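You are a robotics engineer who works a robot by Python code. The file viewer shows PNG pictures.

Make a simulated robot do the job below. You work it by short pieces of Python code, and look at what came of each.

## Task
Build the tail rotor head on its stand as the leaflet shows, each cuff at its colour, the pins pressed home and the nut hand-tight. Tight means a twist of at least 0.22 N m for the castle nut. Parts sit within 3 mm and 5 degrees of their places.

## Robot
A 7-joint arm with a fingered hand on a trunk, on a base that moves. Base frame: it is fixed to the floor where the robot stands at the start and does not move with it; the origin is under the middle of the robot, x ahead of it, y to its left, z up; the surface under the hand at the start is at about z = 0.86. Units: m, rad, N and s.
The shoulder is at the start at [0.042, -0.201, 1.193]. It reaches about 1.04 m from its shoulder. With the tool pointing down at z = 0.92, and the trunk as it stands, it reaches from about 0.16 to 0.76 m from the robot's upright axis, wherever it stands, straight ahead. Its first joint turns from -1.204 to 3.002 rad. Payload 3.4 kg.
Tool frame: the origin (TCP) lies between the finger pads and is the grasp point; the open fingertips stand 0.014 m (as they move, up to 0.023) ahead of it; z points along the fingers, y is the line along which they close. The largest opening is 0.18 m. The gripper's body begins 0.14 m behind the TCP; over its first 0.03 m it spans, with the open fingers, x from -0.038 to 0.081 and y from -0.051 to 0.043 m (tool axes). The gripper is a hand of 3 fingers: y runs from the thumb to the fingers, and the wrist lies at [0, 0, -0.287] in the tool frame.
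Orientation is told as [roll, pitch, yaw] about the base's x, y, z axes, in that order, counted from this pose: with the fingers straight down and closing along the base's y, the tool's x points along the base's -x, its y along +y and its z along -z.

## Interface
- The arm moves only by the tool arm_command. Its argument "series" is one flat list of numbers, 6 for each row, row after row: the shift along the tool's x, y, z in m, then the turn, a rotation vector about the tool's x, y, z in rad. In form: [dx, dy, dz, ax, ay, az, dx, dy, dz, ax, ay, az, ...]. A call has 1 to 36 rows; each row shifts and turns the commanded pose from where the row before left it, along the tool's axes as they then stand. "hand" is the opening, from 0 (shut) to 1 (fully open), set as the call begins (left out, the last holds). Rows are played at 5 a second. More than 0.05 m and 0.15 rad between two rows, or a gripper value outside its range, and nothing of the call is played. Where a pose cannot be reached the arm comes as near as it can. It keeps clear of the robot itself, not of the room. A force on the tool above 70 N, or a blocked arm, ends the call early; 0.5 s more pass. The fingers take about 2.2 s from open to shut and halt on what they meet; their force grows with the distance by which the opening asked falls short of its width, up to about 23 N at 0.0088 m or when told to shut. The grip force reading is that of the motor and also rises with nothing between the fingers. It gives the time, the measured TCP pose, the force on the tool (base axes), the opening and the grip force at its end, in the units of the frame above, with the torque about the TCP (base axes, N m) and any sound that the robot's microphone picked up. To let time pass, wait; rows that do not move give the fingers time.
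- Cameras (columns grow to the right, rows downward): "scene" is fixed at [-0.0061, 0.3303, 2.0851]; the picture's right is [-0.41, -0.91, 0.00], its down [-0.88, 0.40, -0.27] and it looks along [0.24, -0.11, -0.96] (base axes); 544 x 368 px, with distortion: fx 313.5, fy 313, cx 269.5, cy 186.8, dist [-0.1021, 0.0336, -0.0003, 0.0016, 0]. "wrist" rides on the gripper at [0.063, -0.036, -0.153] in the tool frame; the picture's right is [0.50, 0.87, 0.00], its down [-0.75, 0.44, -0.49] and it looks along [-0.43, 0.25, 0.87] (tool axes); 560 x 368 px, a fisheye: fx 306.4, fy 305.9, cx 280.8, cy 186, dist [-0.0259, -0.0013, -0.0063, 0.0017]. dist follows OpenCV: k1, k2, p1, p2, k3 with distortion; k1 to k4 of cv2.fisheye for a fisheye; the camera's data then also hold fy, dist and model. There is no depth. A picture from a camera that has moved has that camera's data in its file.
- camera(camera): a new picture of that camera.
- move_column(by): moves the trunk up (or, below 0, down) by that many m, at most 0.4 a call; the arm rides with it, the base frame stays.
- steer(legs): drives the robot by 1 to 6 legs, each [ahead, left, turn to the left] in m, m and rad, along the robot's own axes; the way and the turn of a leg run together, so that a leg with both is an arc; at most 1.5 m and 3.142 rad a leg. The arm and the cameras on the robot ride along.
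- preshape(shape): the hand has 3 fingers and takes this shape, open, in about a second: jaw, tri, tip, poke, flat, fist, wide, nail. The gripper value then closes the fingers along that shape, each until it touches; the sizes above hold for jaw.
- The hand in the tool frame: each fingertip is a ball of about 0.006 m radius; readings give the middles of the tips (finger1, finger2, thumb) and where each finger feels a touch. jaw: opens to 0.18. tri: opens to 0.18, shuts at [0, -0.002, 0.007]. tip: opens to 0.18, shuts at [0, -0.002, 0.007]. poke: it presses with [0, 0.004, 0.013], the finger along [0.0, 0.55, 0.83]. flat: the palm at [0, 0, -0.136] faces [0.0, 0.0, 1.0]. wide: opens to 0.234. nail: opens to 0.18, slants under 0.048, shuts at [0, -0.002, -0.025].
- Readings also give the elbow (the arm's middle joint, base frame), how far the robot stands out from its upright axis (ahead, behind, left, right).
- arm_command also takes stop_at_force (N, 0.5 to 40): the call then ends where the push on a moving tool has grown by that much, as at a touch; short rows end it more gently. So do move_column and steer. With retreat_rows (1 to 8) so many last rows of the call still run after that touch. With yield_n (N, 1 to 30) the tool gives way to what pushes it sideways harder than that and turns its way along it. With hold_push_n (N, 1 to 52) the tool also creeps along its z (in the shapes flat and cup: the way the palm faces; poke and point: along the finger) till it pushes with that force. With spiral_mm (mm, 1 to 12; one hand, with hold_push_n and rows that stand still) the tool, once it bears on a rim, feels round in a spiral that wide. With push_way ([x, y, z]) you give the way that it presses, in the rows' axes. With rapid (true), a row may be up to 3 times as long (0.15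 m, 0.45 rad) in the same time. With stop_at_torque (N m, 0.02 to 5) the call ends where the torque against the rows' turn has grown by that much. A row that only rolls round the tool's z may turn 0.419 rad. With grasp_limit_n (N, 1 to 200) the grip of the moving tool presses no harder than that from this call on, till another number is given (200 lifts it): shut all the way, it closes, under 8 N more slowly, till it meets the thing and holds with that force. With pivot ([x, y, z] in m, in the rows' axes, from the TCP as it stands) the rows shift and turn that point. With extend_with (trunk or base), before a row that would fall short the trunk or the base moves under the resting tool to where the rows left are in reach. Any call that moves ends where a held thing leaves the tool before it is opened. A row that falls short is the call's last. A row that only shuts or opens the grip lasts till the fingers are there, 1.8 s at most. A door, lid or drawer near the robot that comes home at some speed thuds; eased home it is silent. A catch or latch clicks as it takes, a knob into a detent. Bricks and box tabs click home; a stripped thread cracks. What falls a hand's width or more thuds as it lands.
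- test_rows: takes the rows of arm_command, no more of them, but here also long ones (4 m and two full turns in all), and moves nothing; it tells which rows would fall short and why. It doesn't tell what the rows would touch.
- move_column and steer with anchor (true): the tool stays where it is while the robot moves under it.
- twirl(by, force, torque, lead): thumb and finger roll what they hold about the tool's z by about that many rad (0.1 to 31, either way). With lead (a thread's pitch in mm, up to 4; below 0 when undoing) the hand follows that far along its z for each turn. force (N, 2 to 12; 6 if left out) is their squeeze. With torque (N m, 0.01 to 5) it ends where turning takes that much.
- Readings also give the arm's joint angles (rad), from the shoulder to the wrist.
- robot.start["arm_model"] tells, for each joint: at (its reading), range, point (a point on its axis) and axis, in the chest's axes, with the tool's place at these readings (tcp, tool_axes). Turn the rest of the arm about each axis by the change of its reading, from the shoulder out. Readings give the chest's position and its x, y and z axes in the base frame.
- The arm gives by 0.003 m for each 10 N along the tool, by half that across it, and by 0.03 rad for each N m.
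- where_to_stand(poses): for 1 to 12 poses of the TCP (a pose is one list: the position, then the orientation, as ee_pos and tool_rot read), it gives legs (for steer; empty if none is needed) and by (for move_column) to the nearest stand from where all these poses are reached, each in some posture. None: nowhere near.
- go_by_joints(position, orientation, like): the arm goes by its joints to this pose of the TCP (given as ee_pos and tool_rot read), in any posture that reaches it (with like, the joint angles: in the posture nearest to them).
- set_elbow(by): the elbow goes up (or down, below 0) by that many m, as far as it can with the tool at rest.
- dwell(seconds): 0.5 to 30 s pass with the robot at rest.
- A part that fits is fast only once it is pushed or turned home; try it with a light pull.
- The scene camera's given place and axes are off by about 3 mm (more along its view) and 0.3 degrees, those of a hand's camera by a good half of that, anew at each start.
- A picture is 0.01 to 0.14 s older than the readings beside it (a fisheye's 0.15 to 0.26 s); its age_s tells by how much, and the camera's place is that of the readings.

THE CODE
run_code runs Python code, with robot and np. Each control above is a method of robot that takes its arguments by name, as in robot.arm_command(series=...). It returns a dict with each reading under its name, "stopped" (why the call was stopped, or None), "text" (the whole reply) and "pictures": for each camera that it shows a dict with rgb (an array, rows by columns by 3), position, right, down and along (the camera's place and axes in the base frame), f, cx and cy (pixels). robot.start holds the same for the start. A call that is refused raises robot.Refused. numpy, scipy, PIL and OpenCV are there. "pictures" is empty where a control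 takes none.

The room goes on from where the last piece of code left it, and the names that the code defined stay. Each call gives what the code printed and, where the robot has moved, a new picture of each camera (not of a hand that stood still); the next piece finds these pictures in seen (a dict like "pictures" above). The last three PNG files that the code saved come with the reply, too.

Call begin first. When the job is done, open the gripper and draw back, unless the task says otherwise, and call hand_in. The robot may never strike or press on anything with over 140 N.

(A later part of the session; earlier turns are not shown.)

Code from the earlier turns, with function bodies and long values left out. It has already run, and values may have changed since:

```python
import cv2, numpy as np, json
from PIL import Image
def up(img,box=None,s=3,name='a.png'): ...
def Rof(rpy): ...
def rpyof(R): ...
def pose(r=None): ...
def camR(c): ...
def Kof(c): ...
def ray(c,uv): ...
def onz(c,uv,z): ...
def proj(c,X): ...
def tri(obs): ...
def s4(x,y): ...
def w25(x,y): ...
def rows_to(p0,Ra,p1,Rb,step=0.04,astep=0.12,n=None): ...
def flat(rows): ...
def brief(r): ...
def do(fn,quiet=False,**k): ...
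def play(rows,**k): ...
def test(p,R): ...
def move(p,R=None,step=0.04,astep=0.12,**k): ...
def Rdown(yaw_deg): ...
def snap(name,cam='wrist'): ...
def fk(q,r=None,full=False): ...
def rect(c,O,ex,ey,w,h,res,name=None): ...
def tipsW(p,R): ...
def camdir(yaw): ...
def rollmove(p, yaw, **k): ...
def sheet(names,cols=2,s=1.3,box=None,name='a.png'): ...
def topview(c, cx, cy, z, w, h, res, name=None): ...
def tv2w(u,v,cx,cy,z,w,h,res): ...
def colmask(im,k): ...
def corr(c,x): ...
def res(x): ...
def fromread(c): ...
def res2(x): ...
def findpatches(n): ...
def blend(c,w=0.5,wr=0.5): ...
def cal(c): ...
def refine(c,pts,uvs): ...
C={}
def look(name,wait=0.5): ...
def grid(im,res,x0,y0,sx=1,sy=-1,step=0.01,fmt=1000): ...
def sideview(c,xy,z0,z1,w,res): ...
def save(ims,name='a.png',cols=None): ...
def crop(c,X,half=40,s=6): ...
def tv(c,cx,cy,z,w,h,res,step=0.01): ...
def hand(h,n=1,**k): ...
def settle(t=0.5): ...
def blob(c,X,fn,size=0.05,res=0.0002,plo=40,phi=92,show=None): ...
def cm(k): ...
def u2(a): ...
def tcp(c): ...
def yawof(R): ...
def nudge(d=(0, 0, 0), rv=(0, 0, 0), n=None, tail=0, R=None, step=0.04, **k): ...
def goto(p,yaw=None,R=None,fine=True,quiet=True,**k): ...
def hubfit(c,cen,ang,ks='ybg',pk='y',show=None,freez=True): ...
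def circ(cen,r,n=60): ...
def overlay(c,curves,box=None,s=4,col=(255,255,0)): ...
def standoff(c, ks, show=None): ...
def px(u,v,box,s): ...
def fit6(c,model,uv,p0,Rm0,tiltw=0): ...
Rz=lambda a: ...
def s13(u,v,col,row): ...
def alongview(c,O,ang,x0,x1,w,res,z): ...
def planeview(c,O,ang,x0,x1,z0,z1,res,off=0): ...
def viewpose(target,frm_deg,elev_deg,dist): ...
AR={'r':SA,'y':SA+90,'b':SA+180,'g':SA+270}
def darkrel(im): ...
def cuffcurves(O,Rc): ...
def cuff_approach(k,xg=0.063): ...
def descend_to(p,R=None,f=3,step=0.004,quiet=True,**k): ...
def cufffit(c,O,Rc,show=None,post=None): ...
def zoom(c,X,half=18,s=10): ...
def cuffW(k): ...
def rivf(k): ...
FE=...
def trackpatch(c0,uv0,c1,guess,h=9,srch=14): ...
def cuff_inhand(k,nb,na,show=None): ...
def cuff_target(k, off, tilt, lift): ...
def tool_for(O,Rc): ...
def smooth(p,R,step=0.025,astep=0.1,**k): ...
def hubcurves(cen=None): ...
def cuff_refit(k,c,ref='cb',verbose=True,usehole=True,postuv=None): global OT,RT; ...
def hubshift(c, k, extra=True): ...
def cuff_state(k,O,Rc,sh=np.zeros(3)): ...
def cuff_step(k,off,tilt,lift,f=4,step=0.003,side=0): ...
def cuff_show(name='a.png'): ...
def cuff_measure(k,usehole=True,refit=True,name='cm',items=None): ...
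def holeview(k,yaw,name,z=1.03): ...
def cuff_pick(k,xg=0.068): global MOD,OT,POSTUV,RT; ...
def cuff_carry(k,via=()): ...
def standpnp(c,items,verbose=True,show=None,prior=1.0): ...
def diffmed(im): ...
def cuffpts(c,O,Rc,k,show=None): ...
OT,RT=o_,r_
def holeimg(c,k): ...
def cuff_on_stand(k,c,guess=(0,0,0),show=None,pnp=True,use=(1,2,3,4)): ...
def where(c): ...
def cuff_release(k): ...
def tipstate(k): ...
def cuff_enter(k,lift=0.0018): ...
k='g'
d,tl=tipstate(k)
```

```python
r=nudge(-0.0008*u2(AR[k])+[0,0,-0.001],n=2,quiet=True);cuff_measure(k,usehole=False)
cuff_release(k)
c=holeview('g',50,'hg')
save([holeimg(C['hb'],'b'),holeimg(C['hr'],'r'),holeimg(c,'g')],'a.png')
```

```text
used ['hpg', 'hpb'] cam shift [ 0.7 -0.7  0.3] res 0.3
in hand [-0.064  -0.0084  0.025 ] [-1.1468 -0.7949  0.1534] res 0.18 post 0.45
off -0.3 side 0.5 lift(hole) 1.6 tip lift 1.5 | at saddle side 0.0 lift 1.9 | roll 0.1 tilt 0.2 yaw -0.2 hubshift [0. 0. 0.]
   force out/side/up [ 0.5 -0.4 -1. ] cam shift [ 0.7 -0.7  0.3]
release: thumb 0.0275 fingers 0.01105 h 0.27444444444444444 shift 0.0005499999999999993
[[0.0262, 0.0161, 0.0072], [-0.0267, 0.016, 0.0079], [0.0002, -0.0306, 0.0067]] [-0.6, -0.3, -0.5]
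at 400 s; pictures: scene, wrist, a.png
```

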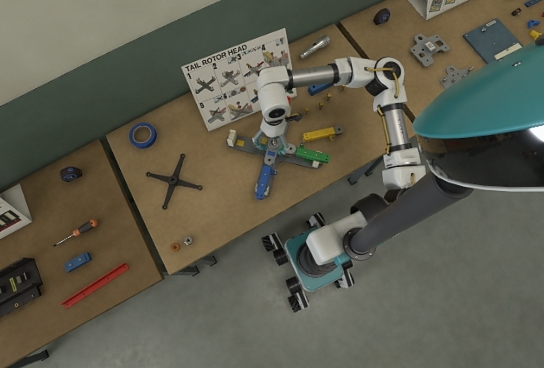

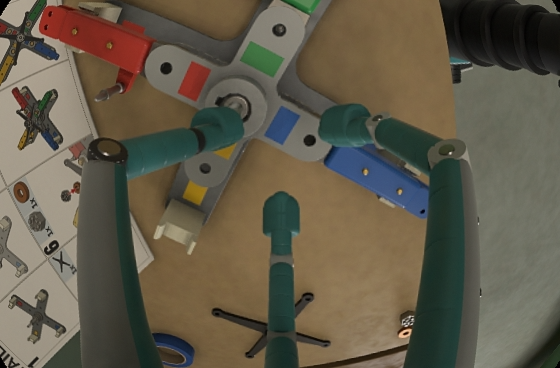

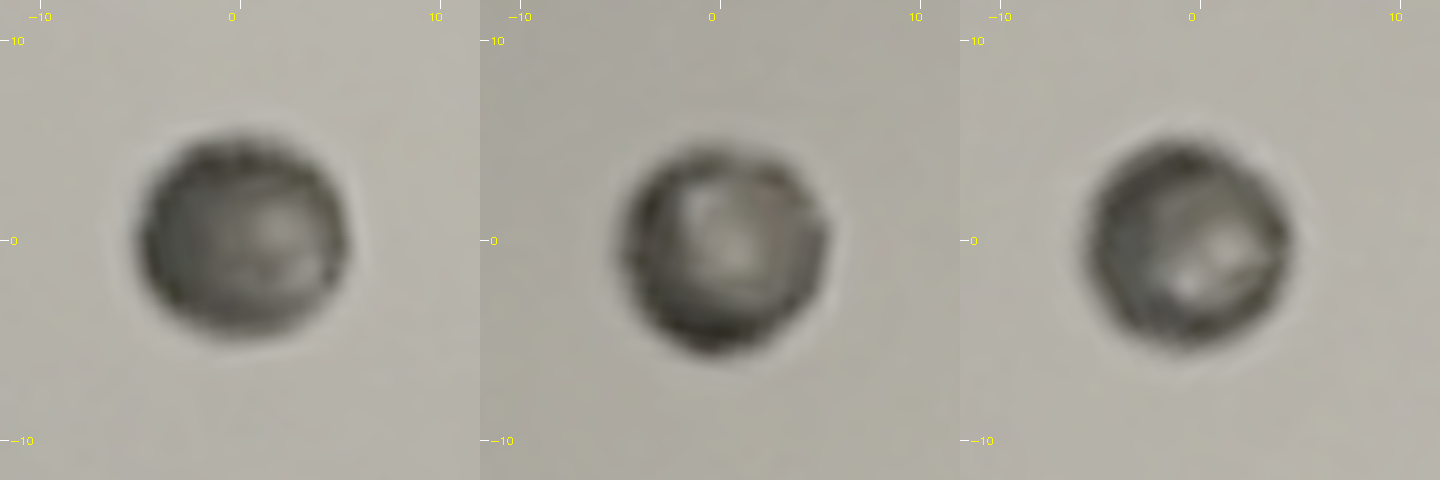

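```python
goto([0.42,-0.08,1.05],150,fine=False)
goto([0.42,-0.11,1.04],260,fine=False)
cuff_pick('y',0.0635)
sh=[];p,R=tcp(C['cd']);cuffpts(C['cd'],p+R@OT,R@RT,'y',sh);save([s[:99,:99] for s in sh],'b.png')
```

```text
seen [ 0.4084 -0.1788 80.1058] was (array([ 0.4088, -0.1796,  0.8764]), np.float64(80.19969479410467)) [ 0.1 -0.1  0.1  0.  -0.2  0.1]
[0.0001 0.0001 0.8838]
[[0.004, 0.0116, 0.0026], [-0.0066, 0.0128, 0.002], [0.0004, -0.0272, 0.0059]] 0.0355
t 422.5 pos [0.4252, -0.1155, 0.8965] rot [-0.002, 0.001, -1.74] F [-0.7, 0.0, -3.3] T [0.0, -0.04, 0.01] w 0.0345 gf 22.7 stop None
   | mean force: [-0.14, 0.0, -3.45]
   | touch: [[0.0014, 0.0081, 0.0039], [-0.0052, 0.0084, 0.0033], [-0.0002, -0.0242, 0.0057]]
flat [ 0.4084 -0.179   0.8597 80.1034] [ 0.1 -0.3  0.2 -0.1 -0.3 -0.  -0.4  0.4  0.3 -0.  -0.1]
post [183.0941 182.6581] [176.8441 180.1581] 0.88 res [-0.1  0.   0.1 -0.2  0.3 -0.1 -0.9  0.7 -0.3 -0.3  0.9 -0.2]
pose [ 0.406  -0.1791  0.8737] roll,pitch,yaw [-2.1675  0.0767 79.4071] hole in tool [-0.0645 -0.0086  0.0229]
in hand [-0.0645 -0.0085  0.0229] [-2.4305  0.2385 -0.9153] res 0.76 post 0.86
at 422 s; pictures: scene, wrist, a.png, b.png
```

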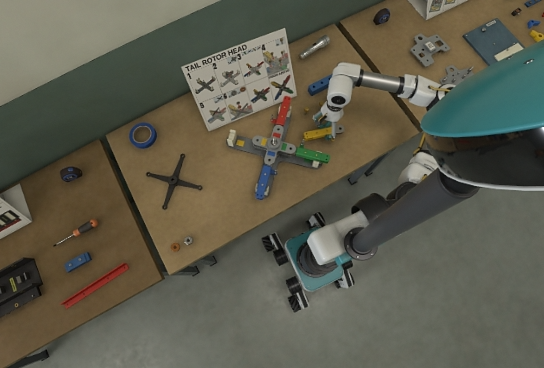

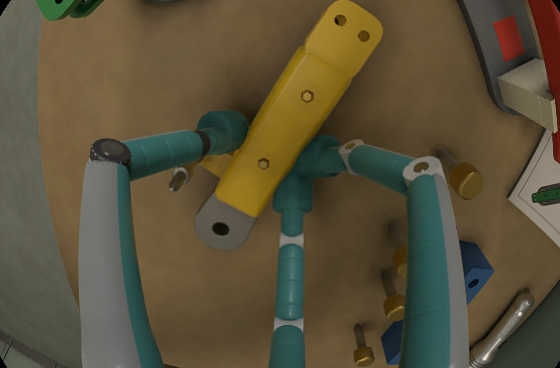

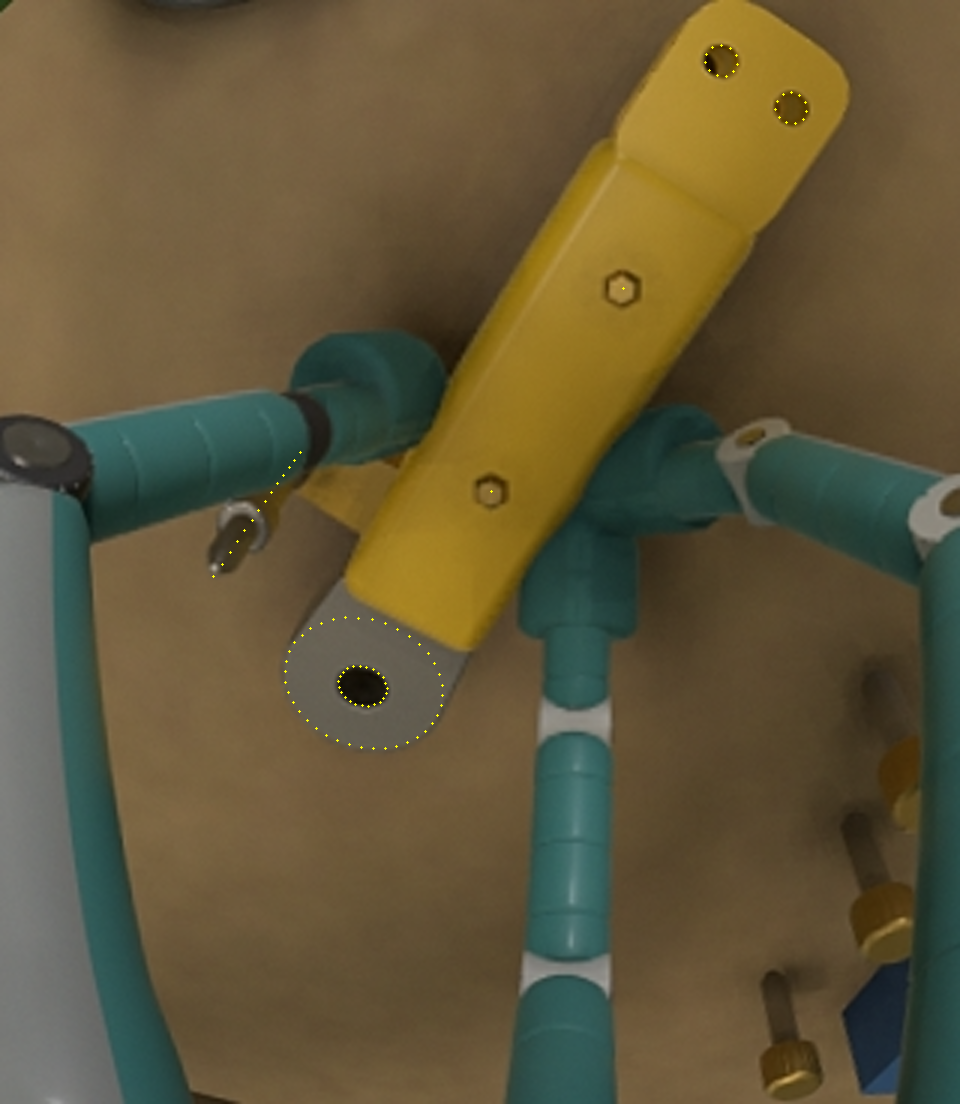

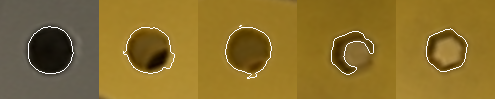

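```python
def ringfind(c,X,r0=0.003,size=0.016):
    res=size/100;a=(X[0],X[1],X[2],size,size,res);im=topview(c,*a).astype(np.float32).mean(2)
    g=cv2.GaussianBlur(im,(0,0),1.5);gx=cv2.Sobel(g,cv2.CV_32F,1,0);gy=cv2.Sobel(g,cv2.CV_32F,0,1)
    bg=np.median(g);m=np.clip(bg-g,0,0.25*bg)
    yy,xx=np.mgrid[-28:29,-28:29];rr=np.hypot(xx,yy)*res
    K=np.exp(-((rr-r0)/0.0005)**2).astype(np.float32);K-=0.6*np.exp(-((rr-r0-0.0013)/0.0004)**2).astype(np.float32)
    sc=cv2.filter2D(m,-1,K);sc[:25]=sc[75:]=0;sc[:,:25]=0;sc[:,75:]=0
    v,u=np.unravel_index(sc.argmax(),sc.shape);Xn=tv2w(u,v,*a)
    o=topview(c,*a).copy();cv2.circle(o,(int(u),int(v)),int(r0/res),(255,255,255),1)
    return Xn,proj(c,Xn),o
def featfind(c,X,j,k,show=None):
    m,size,t=FE[j]
    if t=='r' and k=='y':
        b=ringfind(c,X)
        if show is not None: show.append(b[2])
        return b[1]
    for it in range(2):
        b=blob(c,X,darkrel if j==0 else diffmed if t=='d' else rivf(k),size,res=size/100,plo=40,phi=95,show=show if it else None);X=b[0]
    return b[1]
def cuffpts(c,O,Rc,k,show=None): return [featfind(c,O+Rc@np.array(FE[j][0]),j,k,show) for j in range(5)]
k='y';sh=[]
OT,RT,MOD=cuff_inhand(k,'cb','cd',sh);save([s[:99,:99] for s in sh],'b.png',5)
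cuff_carry('y')
cuff_measure('y');cuff_show()
```

```text
flat [ 0.4084 -0.179   0.8597 80.0903] [ 0.2 -0.3  0.3 -0.1 -0.2 -0.  -0.2  0.4 -0.  -0.  -0.1]
post [183.1244 182.638 ] [176.8744 180.138 ] 0.88 res [-0.1  0.  -0.1 -0.1  0.2  0.  -0.1  0.1 -0.2  0.   0.2 -0.1]
pose [ 0.4062 -0.1792  0.8736] roll,pitch,yaw [-2.6219 -0.3342 79.4494] hole in tool [-0.0645 -0.0084  0.023 ]
in hand [-0.0647 -0.0094  0.0227] [-2.7005  0.1987 -1.2507] res 0.3 post 0.76
[0.552  0.2447 0.9449] [  -2.6045    4.4563 -127.9263]
in hand [-0.0647 -0.0094  0.022 ] [-2.693   1.1046 -0.6841] res 0.25 post 0.51
   used ['hpr', 'hpy'] cam shift [-0.5  0.4  0.2] res 0.2
in hand [-0.0647 -0.0096  0.0222] [-2.6936  0.7555 -0.8042] res 0.15 post 0.63
off 42.8 side -0.4 lift(hole) 31.3 tip lift 29.9 | at saddle side -0.4 lift 36.3 | roll -0.1 tilt 4.2 yaw 0.1 hubshift [0. 0. 0.]
   force out/side/up [ 0.  -0.  -3.6] cam shift [-0.5  0.4  0.2]
at 434 s; pictures: scene, wrist, b.png, a.png
```

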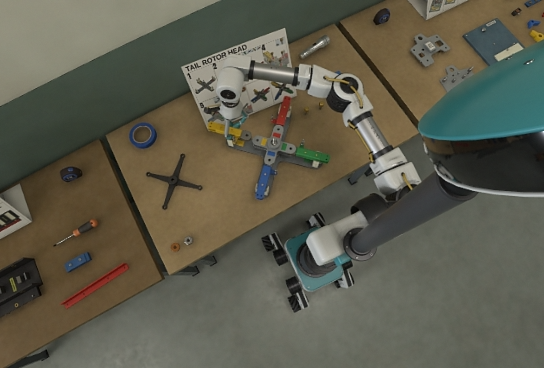

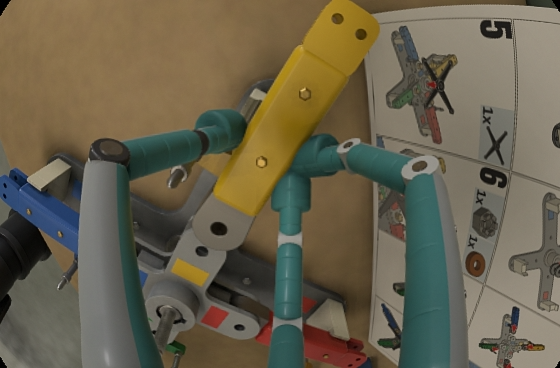

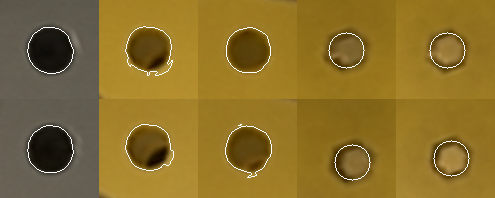

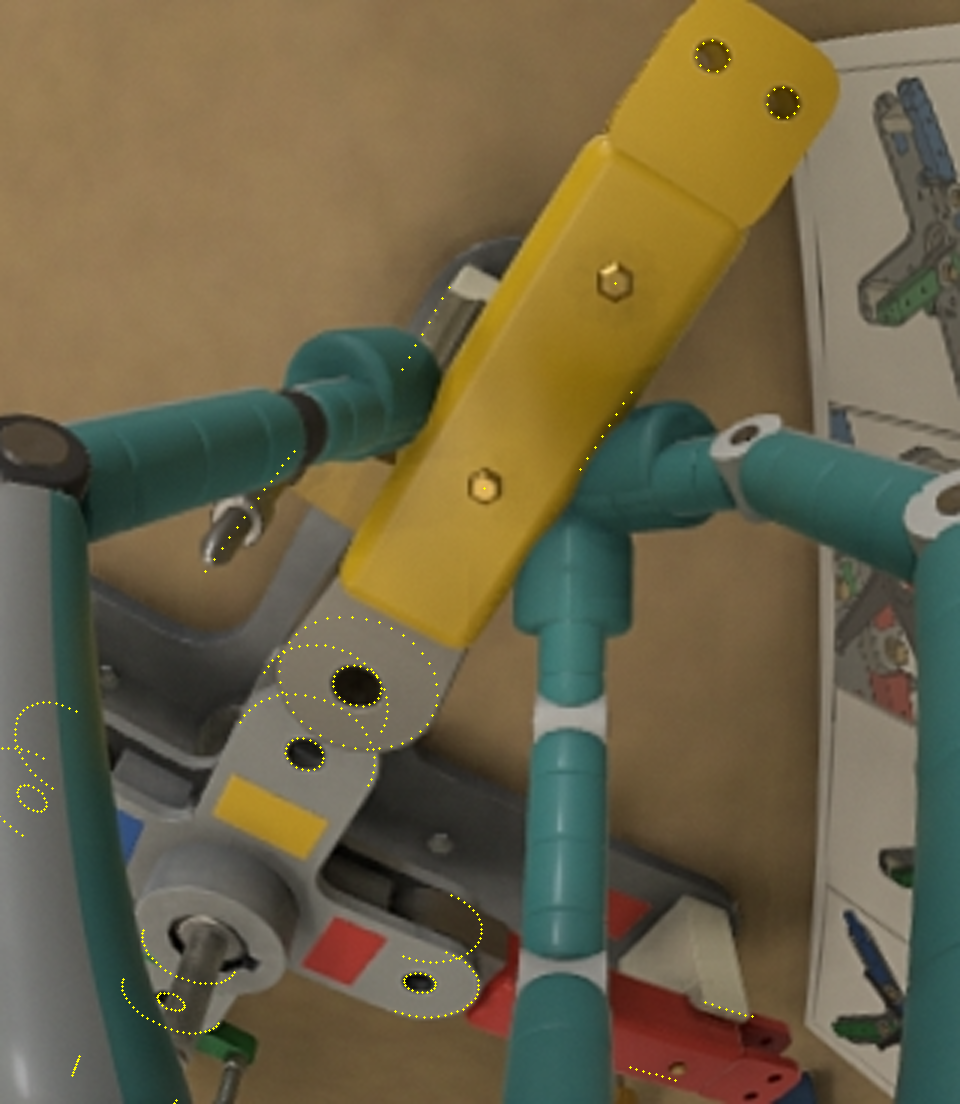

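```python
cuff_enter('y',0.0021)
```

```text
used ['hpr', 'hpy'] cam shift [-0.3  0.1  0.3] res 0.1
in hand [-0.0647 -0.0099  0.0223] [-2.6951  0.6327 -0.9281] res 0.11 post 0.63
off 46.6 side 1.0 lift(hole) 3.0 tip lift 1.7 | at saddle side 1.0 lift 7.9 | roll -0.2 tilt 4.3 yaw -0.0 hubshift [0. 0. 0.]
   force out/side/up [-0.2 -0.  -3.4] cam shift [-0.3  0.1  0.3]
   used ['hpr', 'hpy', 'spb'] cam shift [-0.3 -0.2  0.9] res 0.2
in hand [-0.0647 -0.0097  0.0221] [-2.6904  0.9274 -0.6484] res 0.14 post 0.62
off 44.8 side -0.7 lift(hole) 3.1 tip lift 1.8 | at saddle side -0.4 lift 7.7 | roll -0.2 tilt 4.1 yaw 0.3 hubshift [0. 0. 0.]
   force out/side/up [ 0.3 -0.2 -3.9] cam shift [-0.3 -0.2  0.9]
t 440.3 pos [0.5492, 0.2398, 0.9442] rot [-0.043, 0.087, -2.24] F [0.1, 0.3, -3.6] T [-0.07, -0.04, 0.0] w 0.0346 gf 22.4 stop stopped in row 7: the force on the tool changed by as much as was asked; the commanded pose now lies on the row's line, as far along as the tool got
   | touch: [[0.0014, 0.007, 0.0052], [-0.0042, 0.0069, 0.0046], [-0.0001, -0.0263, 0.0071]]
   | joints allow a turn about the tool's z of: [4.363, -1.571]
   | stopped in row 7: the force on the tool changed by as much as was asked; the commanded pose now lies on the row's line, as far along as the tool got
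   used ['hpr', 'hpy'] cam shift [ 0.2  0.1 -0.1] res 0.2
in hand [-0.0646 -0.01    0.0221] [-2.6857  1.0281 -0.4255] res 0.26 post 0.61
off 40.1 side -0.1 lift(hole) 3.8 tip lift 2.5 | at saddle side 0.5 lift 8.7 | roll -0.2 tilt 4.0 yaw 0.5 hubshift [0. 0. 0.]
   force out/side/up [ 0.4  0.2 -3.9] cam shift [ 0.2  0.1 -0.1]
at 441 s; pictures: scene, wrist, a.png
```

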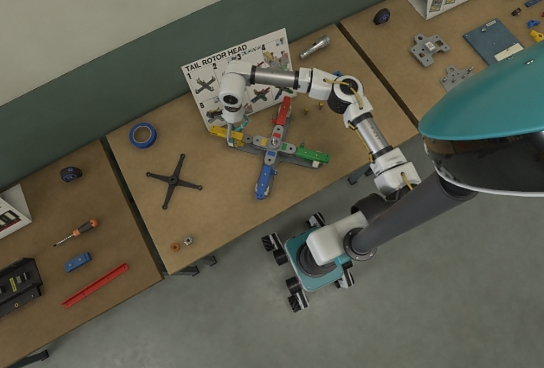

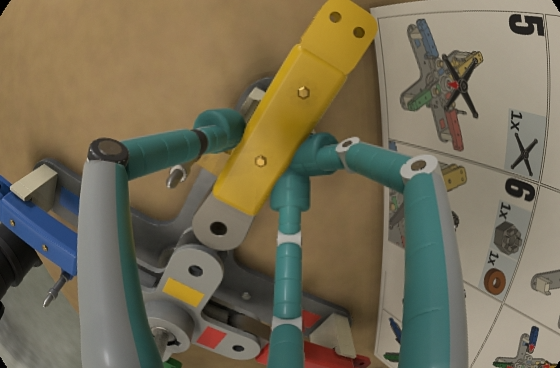

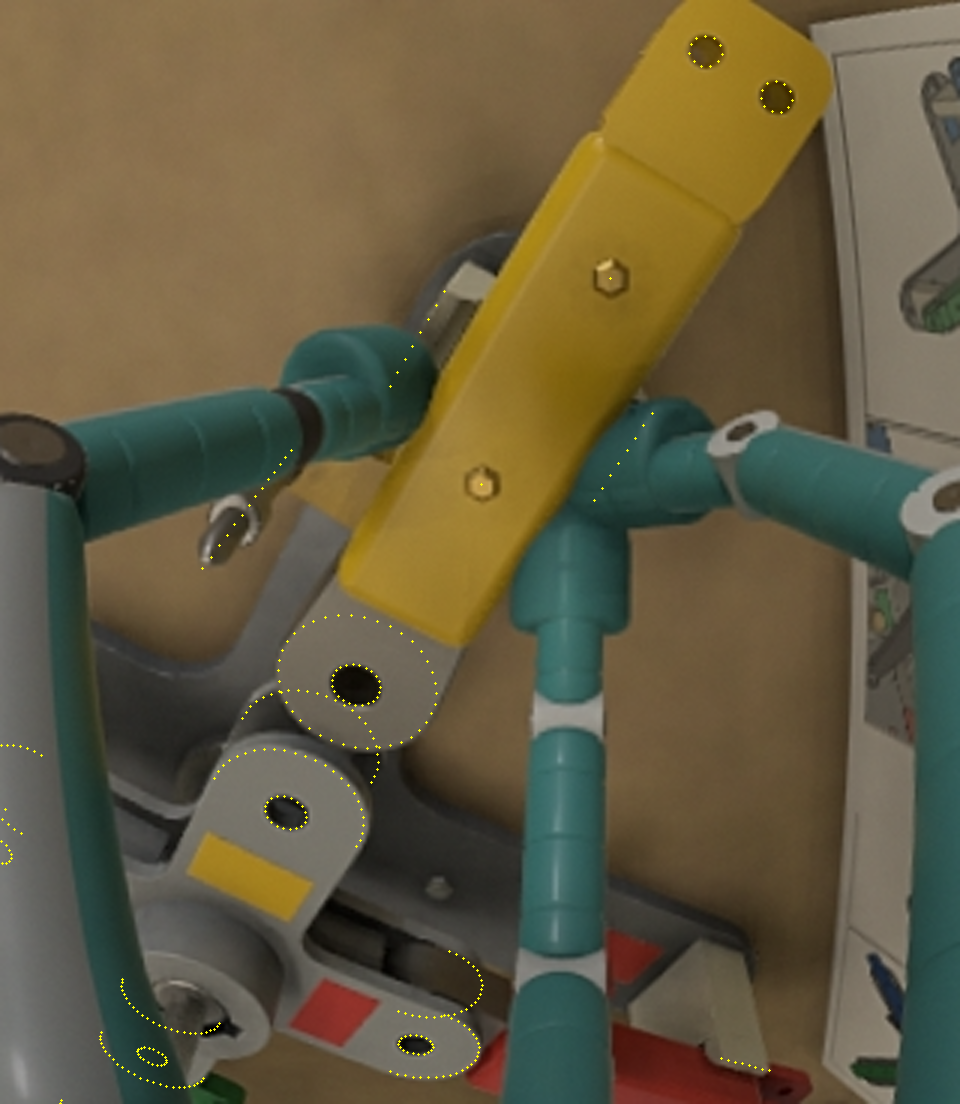

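```python
nudge(0.0015*u2(AR[k])+[0,0,-0.0009],n=2,quiet=True);cuff_measure(k)
d,tl=tipstate(k)
if 0.001<tl<0.0021:
    r=nudge(-(d[0]-0.031)*u2(AR[k]),n=7,stop_at_force=4,quiet=True);cuff_measure(k);cuff_show()
```

```text
used ['hpr', 'hpy'] cam shift [-0.   0.6  0.1] res 0.2
in hand [-0.0647 -0.0104  0.0222] [-2.6889  1.0068 -0.6766] res 0.34 post 0.61
off 40.3 side -0.1 lift(hole) 1.8 tip lift 0.5 | at saddle side 0.2 lift 6.8 | roll -0.1 tilt 4.0 yaw 0.2 hubshift [0. 0. 0.]
   force out/side/up [ 0.1 -0.  -3.3] cam shift [-0.   0.6  0.1]
at 442 s; pictures: scene, wrist
```

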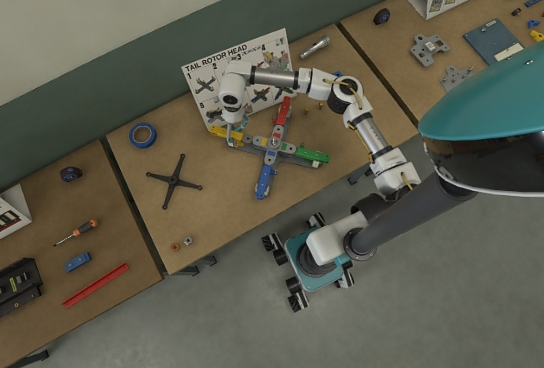

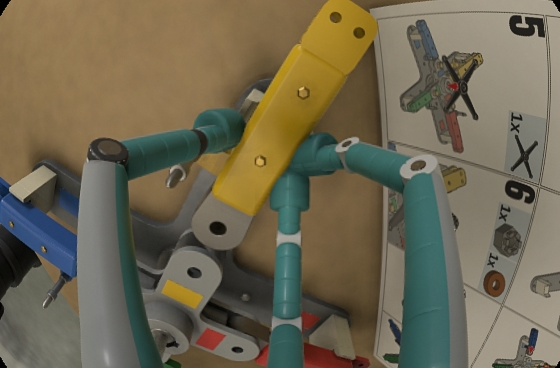

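```python
nudge(0.001*u2(AR[k])+[0,0,0.0005],n=1,quiet=True);cuff_measure(k)
d,tl=tipstate(k)
r=nudge(-(d[0]-0.031)*u2(AR[k]),n=10,stop_at_force=4,quiet=True);cuff_measure(k);cuff_show()
```

```text
used ['hpr', 'hpy'] cam shift [ 0.3 -0.   0.1] res 0.1
in hand [-0.0646 -0.0106  0.0227] [-2.6896  0.4811 -0.7944] res 0.17 post 0.62
off 41.5 side -0.1 lift(hole) 2.3 tip lift 0.9 | at saddle side 0.1 lift 7.7 | roll -0.2 tilt 4.5 yaw 0.2 hubshift [0. 0. 0.]
   force out/side/up [ 0.4  0.1 -3.7] cam shift [ 0.3 -0.   0.1]
   used ['hpr', 'hpy'] cam shift [ 0.2  0.6 -0.3] res 0.2
in hand [-0.0646 -0.0108  0.0226] [-2.6888  0.4351 -0.8368] res 0.21 post 0.64
off 32.5 side 0.3 lift(hole) 3.6 tip lift 2.1 | at saddle side 0.3 lift 9.8 | roll -0.1 tilt 4.6 yaw 0.1 hubshift [0. 0. 0.]
   force out/side/up [-0.   0.1 -3.2] cam shift [ 0.2  0.6 -0.3]
at 446 s; pictures: scene, wrist, a.png
```

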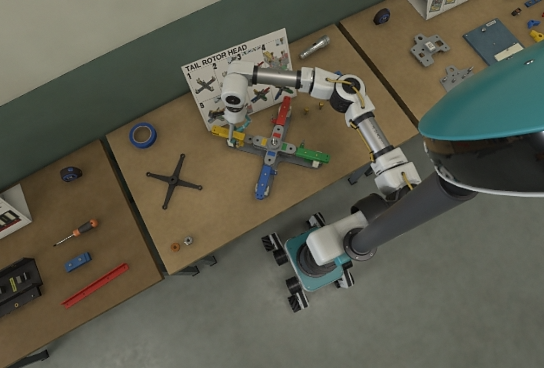

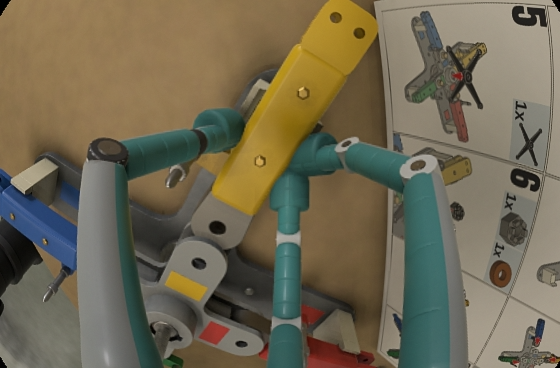

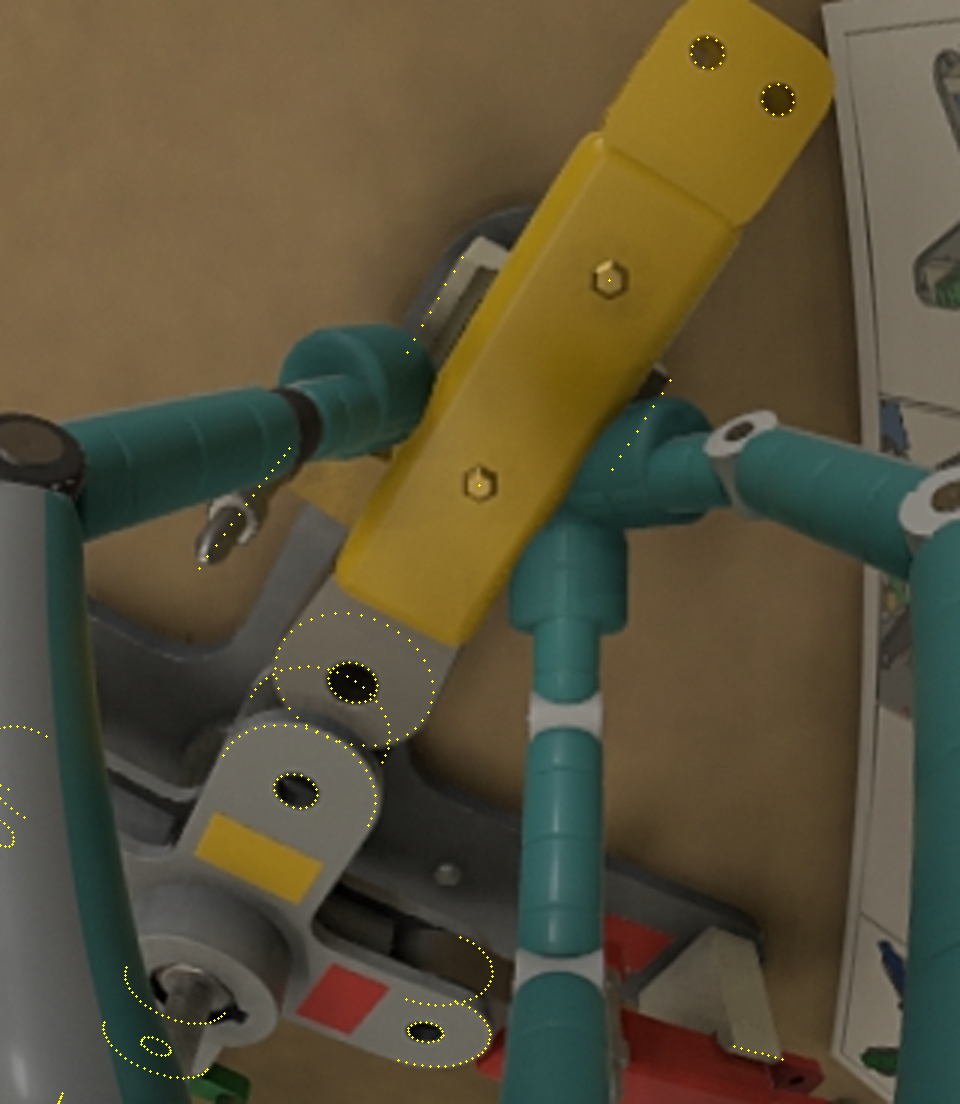

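```python
cuff_step(k,0.019,2.8,0.0017,step=0.002,f=5);cuff_measure(k,usehole=False)
cuff_step(k,0.008,1.2,0.0017,step=0.002,f=5);cuff_measure(k,usehole=False)
cuff_step(k,-0.0005,0.3,0.0014,step=0.0015,f=4);cuff_measure(k,usehole=False);cuff_show()
```

```text
used ['hpr', 'hpy'] cam shift [0.2 0.7 0.1] res 0.2
in hand [-0.0649 -0.0112  0.0214] [-2.6896  1.3571 -0.93  ] res 0.26 post 0.65
off 18.7 side 0.4 lift(hole) 2.7 tip lift 2.0 | at saddle side -0.4 lift 6.0 | roll -0.0 tilt 2.1 yaw -0.5 hubshift [0. 0. 0.]
   force out/side/up [-0.   0.6 -3.8] cam shift [0.2 0.7 0.1]
   used ['hpr', 'hpy'] cam shift [ 0.6  0.8 -0.4] res 0.2
in hand [-0.0649 -0.0111  0.0213] [-2.6857  1.5512 -0.8385] res 0.39 post 0.58
off 8.1 side -0.4 lift(hole) 2.1 tip lift 1.8 | at saddle side 0.3 lift 3.8 | roll 0.2 tilt 1.0 yaw 0.4 hubshift [0. 0. 0.]
   force out/side/up [ 0.   0.2 -3.4] cam shift [ 0.6  0.8 -0.4]
   used ['hpr', 'hpy'] cam shift [ 0.1 -0.1  0.3] res 0.1
in hand [-0.065  -0.0111  0.0205] [-2.6821  2.2024 -0.7717] res 0.33 post 0.5
off 0.8 side 0.7 lift(hole) 2.3 tip lift 2.4 | at saddle side 0.6 lift 1.9 | roll 0.2 tilt -0.2 yaw -0.1 hubshift [0. 0. 0.]
   force out/side/up [ 0.1  0.2 -3.2] cam shift [ 0.1 -0.1  0.3]
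at 453 s; pictures: scene, wrist, a.png
```

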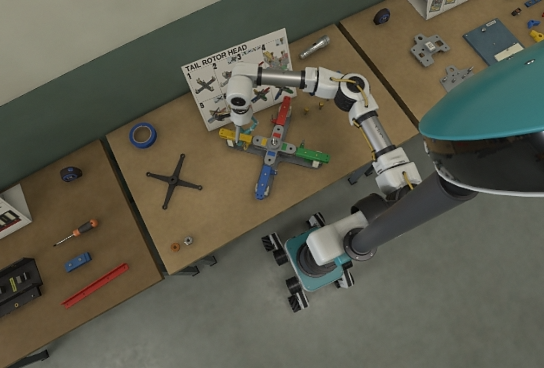

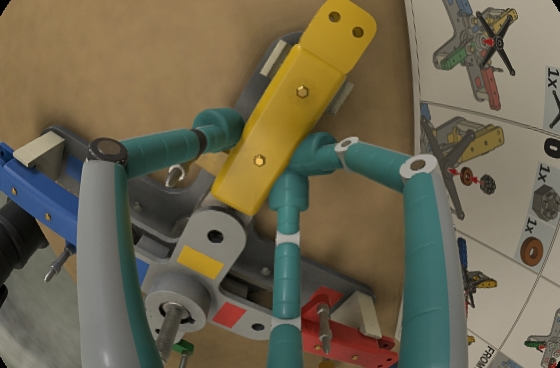

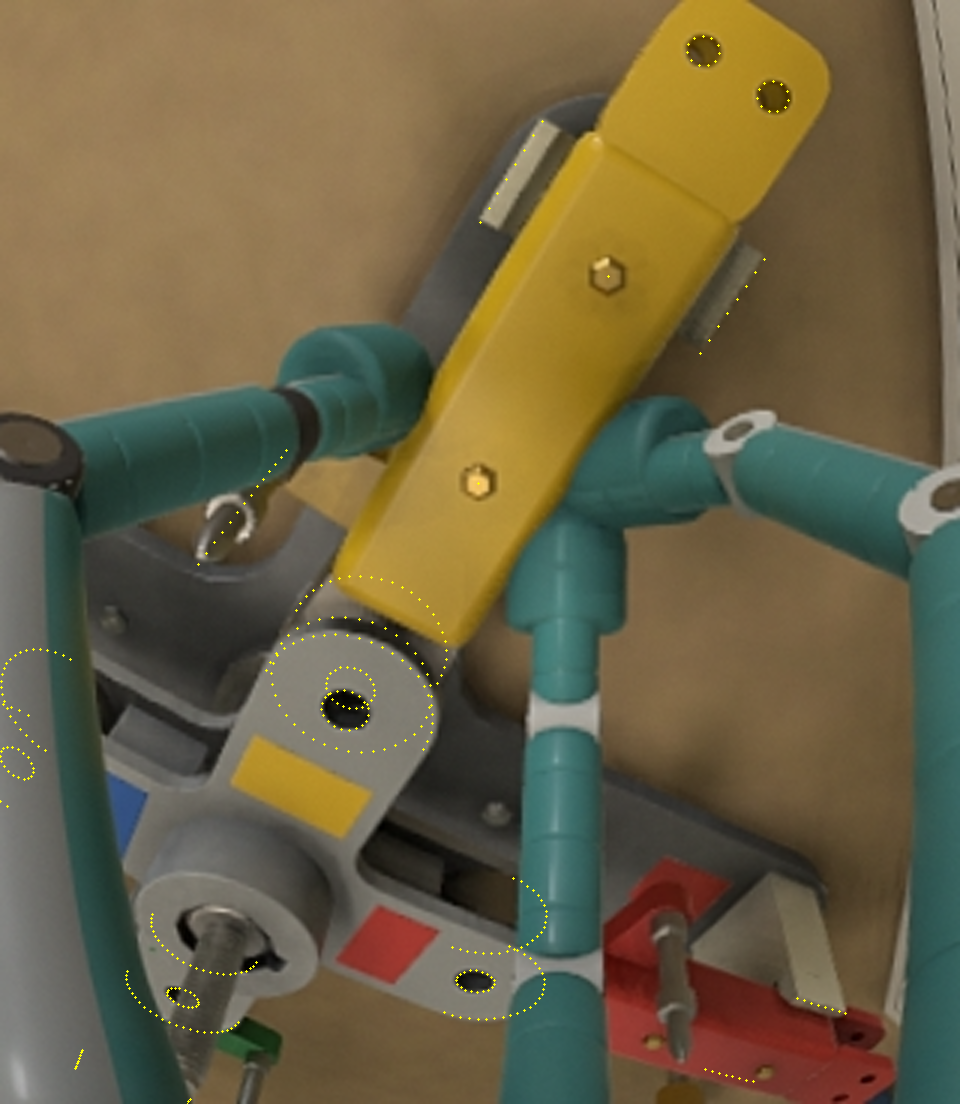

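```python
r=nudge(-0.001*u2(AR[k])-0.0005*u2(AR[k]+90)+[0,0,-0.001],n=2,quiet=True);cuff_measure(k,usehole=False)
cuff_release(k)
c=holeview('y',230,'hy')
save([holeimg(C['hg'],'g'),holeimg(c,'y')],'a.png')
```

```text
used ['hpr', 'hpy'] cam shift [ 0.2  0.7 -0.2] res 0.1
in hand [-0.0651 -0.0118  0.0196] [-2.691   2.6148 -1.0069] res 0.3 post 0.53
off -0.7 side 0.6 lift(hole) 2.8 tip lift 3.0 | at saddle side 0.0 lift 1.5 | roll 0.2 tilt -0.7 yaw -0.3 hubshift [0. 0. 0.]
   force out/side/up [ 0.4  0.2 -0.8] cam shift [ 0.2  0.7 -0.2]
release: thumb 0.0305 fingers 0.0089 h 0.28074074074074074 shift 0.0029833333333333335
[[0.027, 0.0162, 0.0073], [-0.0272, 0.0162, 0.0066], [0.0003, -0.0327, 0.0063]] [0.1, 0.4, 0.1]
at 462 s; pictures: scene, wrist, a.png
```

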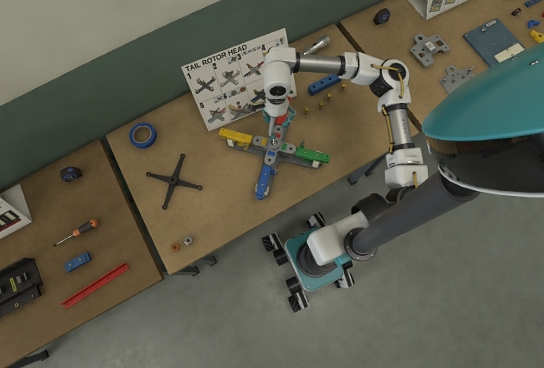

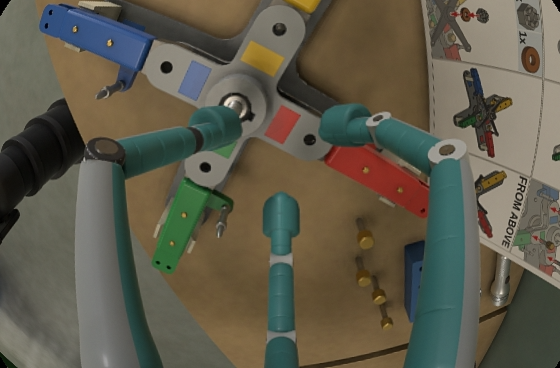

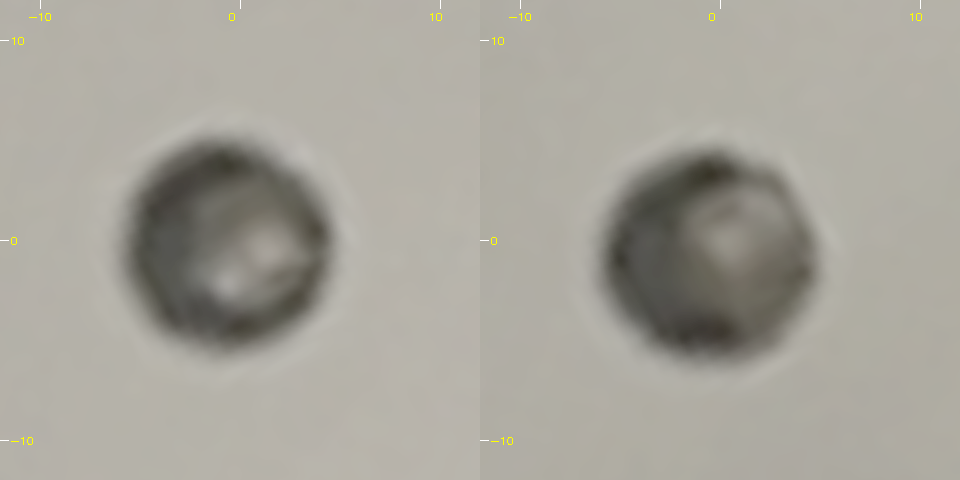

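```python
hand(0.8,quiet=True)
for n,p,yaw in [('p1',[0.53,-0.10,1.02],235),('p2',[0.56,-0.20,0.98],150),('p3',[0.54,-0.25,0.98],60),('p4',[0.48,-0.19,0.98],5)]:
    goto(p,yaw,fine=False);look(n,0)
sheet(['p1','p2','p3','p4'],2,1.4)
```

```text
at 476 s; pictures: scene, wrist, a.png
```

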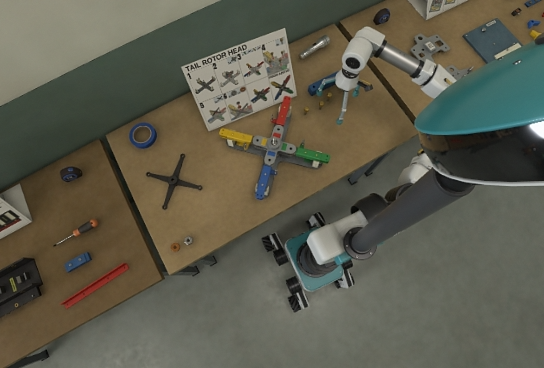

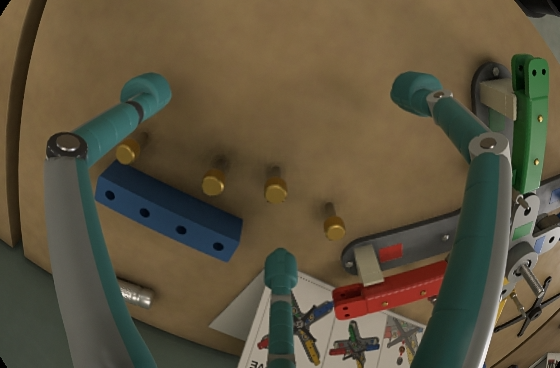

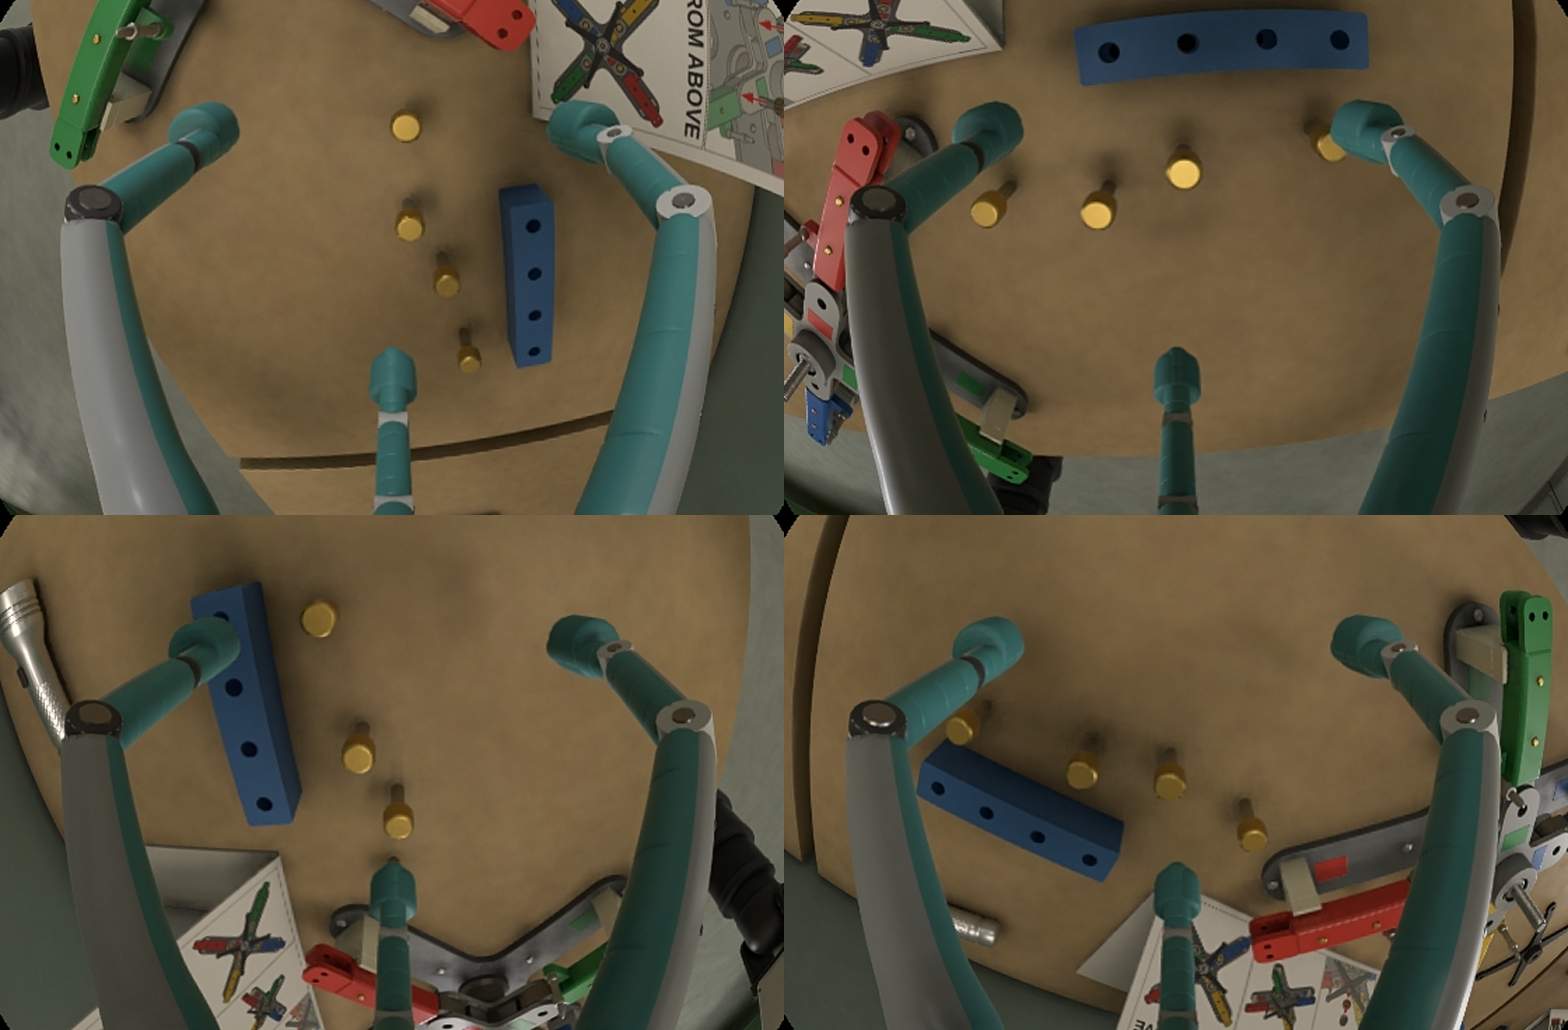

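```python
def s14(u,v): return np.array([((u%784)+.5)/1.4-.5,((v%515)+.5)/1.4-.5])
PO={1:[('p1',(405,128)),('p2',(985,214)),('p4',(1254,840))],2:[('p1',(410,229)),('p2',(1097,216)),('p3',(398,827)),('p4',(1171,786))],3:[('p1',(447,286)),('p2',(1184,175)),('p3',(357,761)),('p4',(1081,776))],4:[('p1',(470,364)),('p3',(318,620)),('p4',(959,733))]}
PIN={}
for i,o in PO.items():
    PIN[i],e=tri([(C[n],s14(*uv)) for n,uv in o]);print(i,PIN[i],np.abs(e).max())
ims=[sideview(C[n],PIN[i],0.85,0.925,0.036,0.00014) for i,n in [(4,'p1'),(3,'p1'),(2,'p3'),(1,'p4'),(1,'p2'),(3,'cd')]]
save(ims,'a.png')
ims=[tv(C[n],PIN[i][0],PIN[i][1],PIN[i][2],0.036,0.036,0.00014) for i in (1,2,3,4) for n,_ in PO[i][:3]]
save(ims,'b.png',6)
```

```text
1 [ 0.5382 -0.0848  0.9085] 0.7
2 [ 0.5358 -0.1554  0.9084] 1.4
3 [ 0.5605 -0.2047  0.9094] 1.4
4 [ 0.5801 -0.2881  0.9079] 0.5
at 476 s; pictures: a.png, b.png
```

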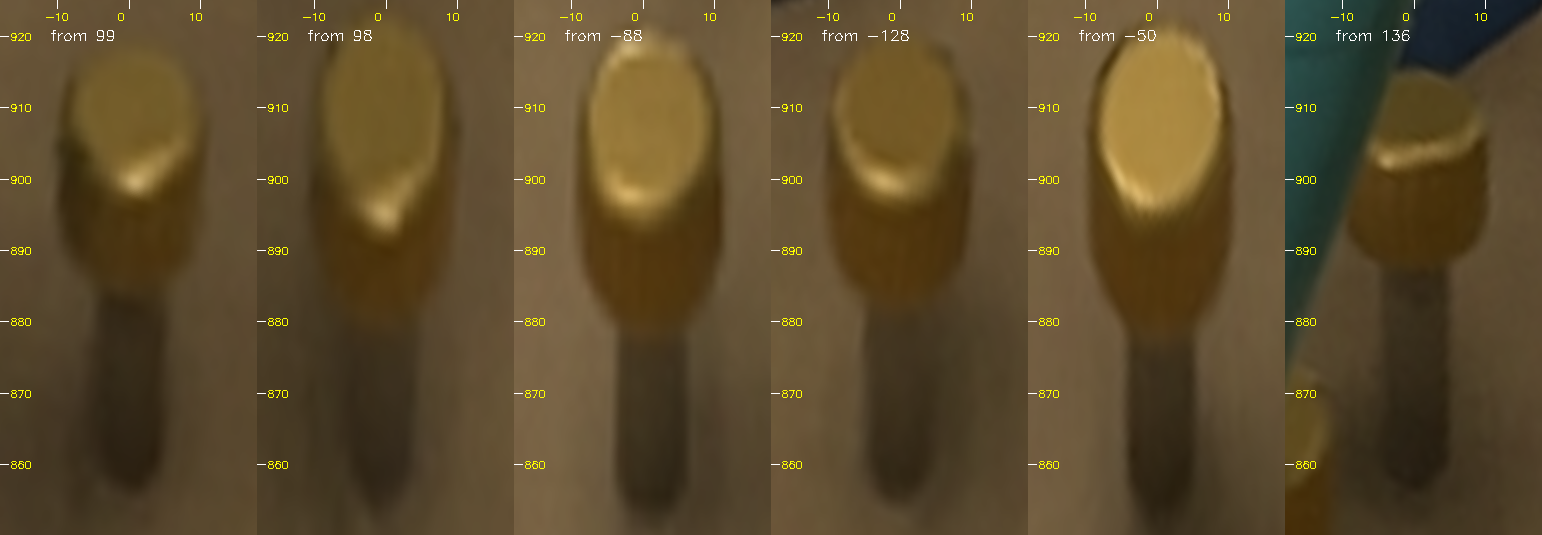

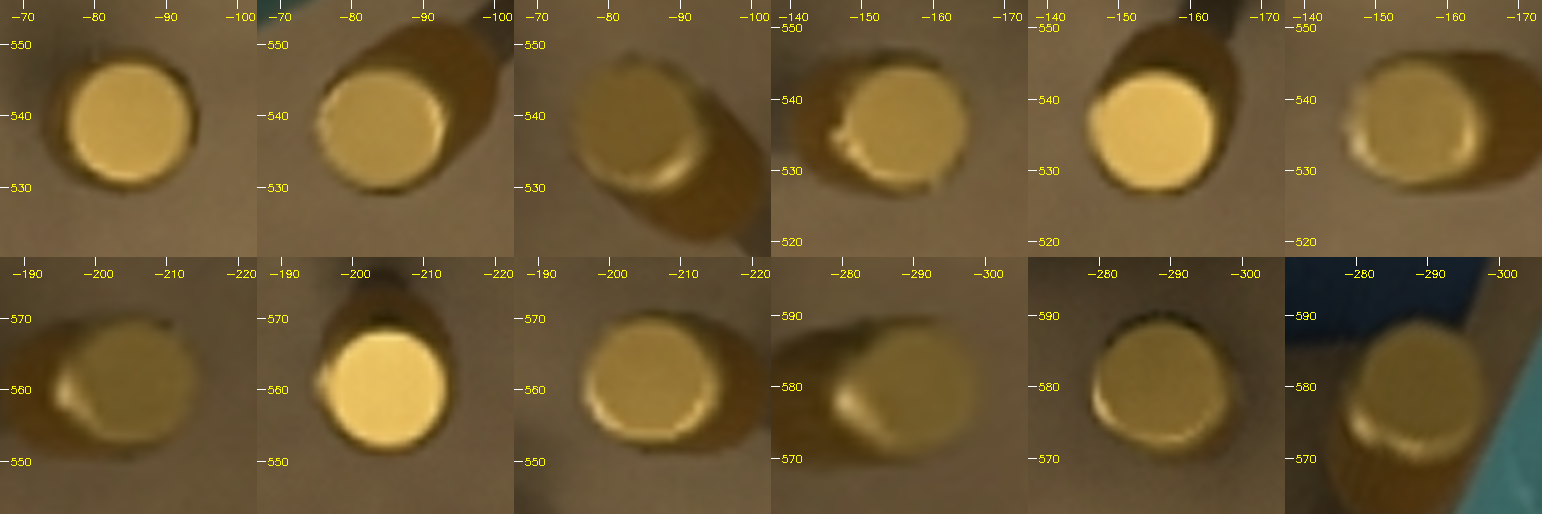

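```python
PIN[2]=np.array([0.536,-0.1560,0.909]);PIN[3]=np.array([0.5608,-0.205,0.909]);PIN[1][2]=PIN[4][2]=0.909
def pincurves(top,ax=np.array([0,0,1.])):
    return [circ(top,0.0085,30),circ(top-0.0015*ax,0.01,30),circ(top-0.015*ax,0.01,30),circ(top-0.048*ax,0.0048,20),circ(top-0.05*ax,0.0033,14)]
def pin_approach(i,yaw):
    X=PIN[i];goto([X[0],X[1],0.99],yaw,fine=False);hand(0.2,quiet=True)
    goto([X[0],X[1],0.945],yaw)
    r=descend_to([X[0],X[1],0.9095],Rdown(yaw),f=2.5)
    c=look('pa');print(tcp(c)[0]-X)
    Image.fromarray(overlay(c,pincurves(X),(220,90,340,230),7)).save('a.png')
pin_approach(4,146)
```

```text
[-0.0011  0.0001 -0.001 ]
at 490 s; pictures: scene, wrist, a.png
```

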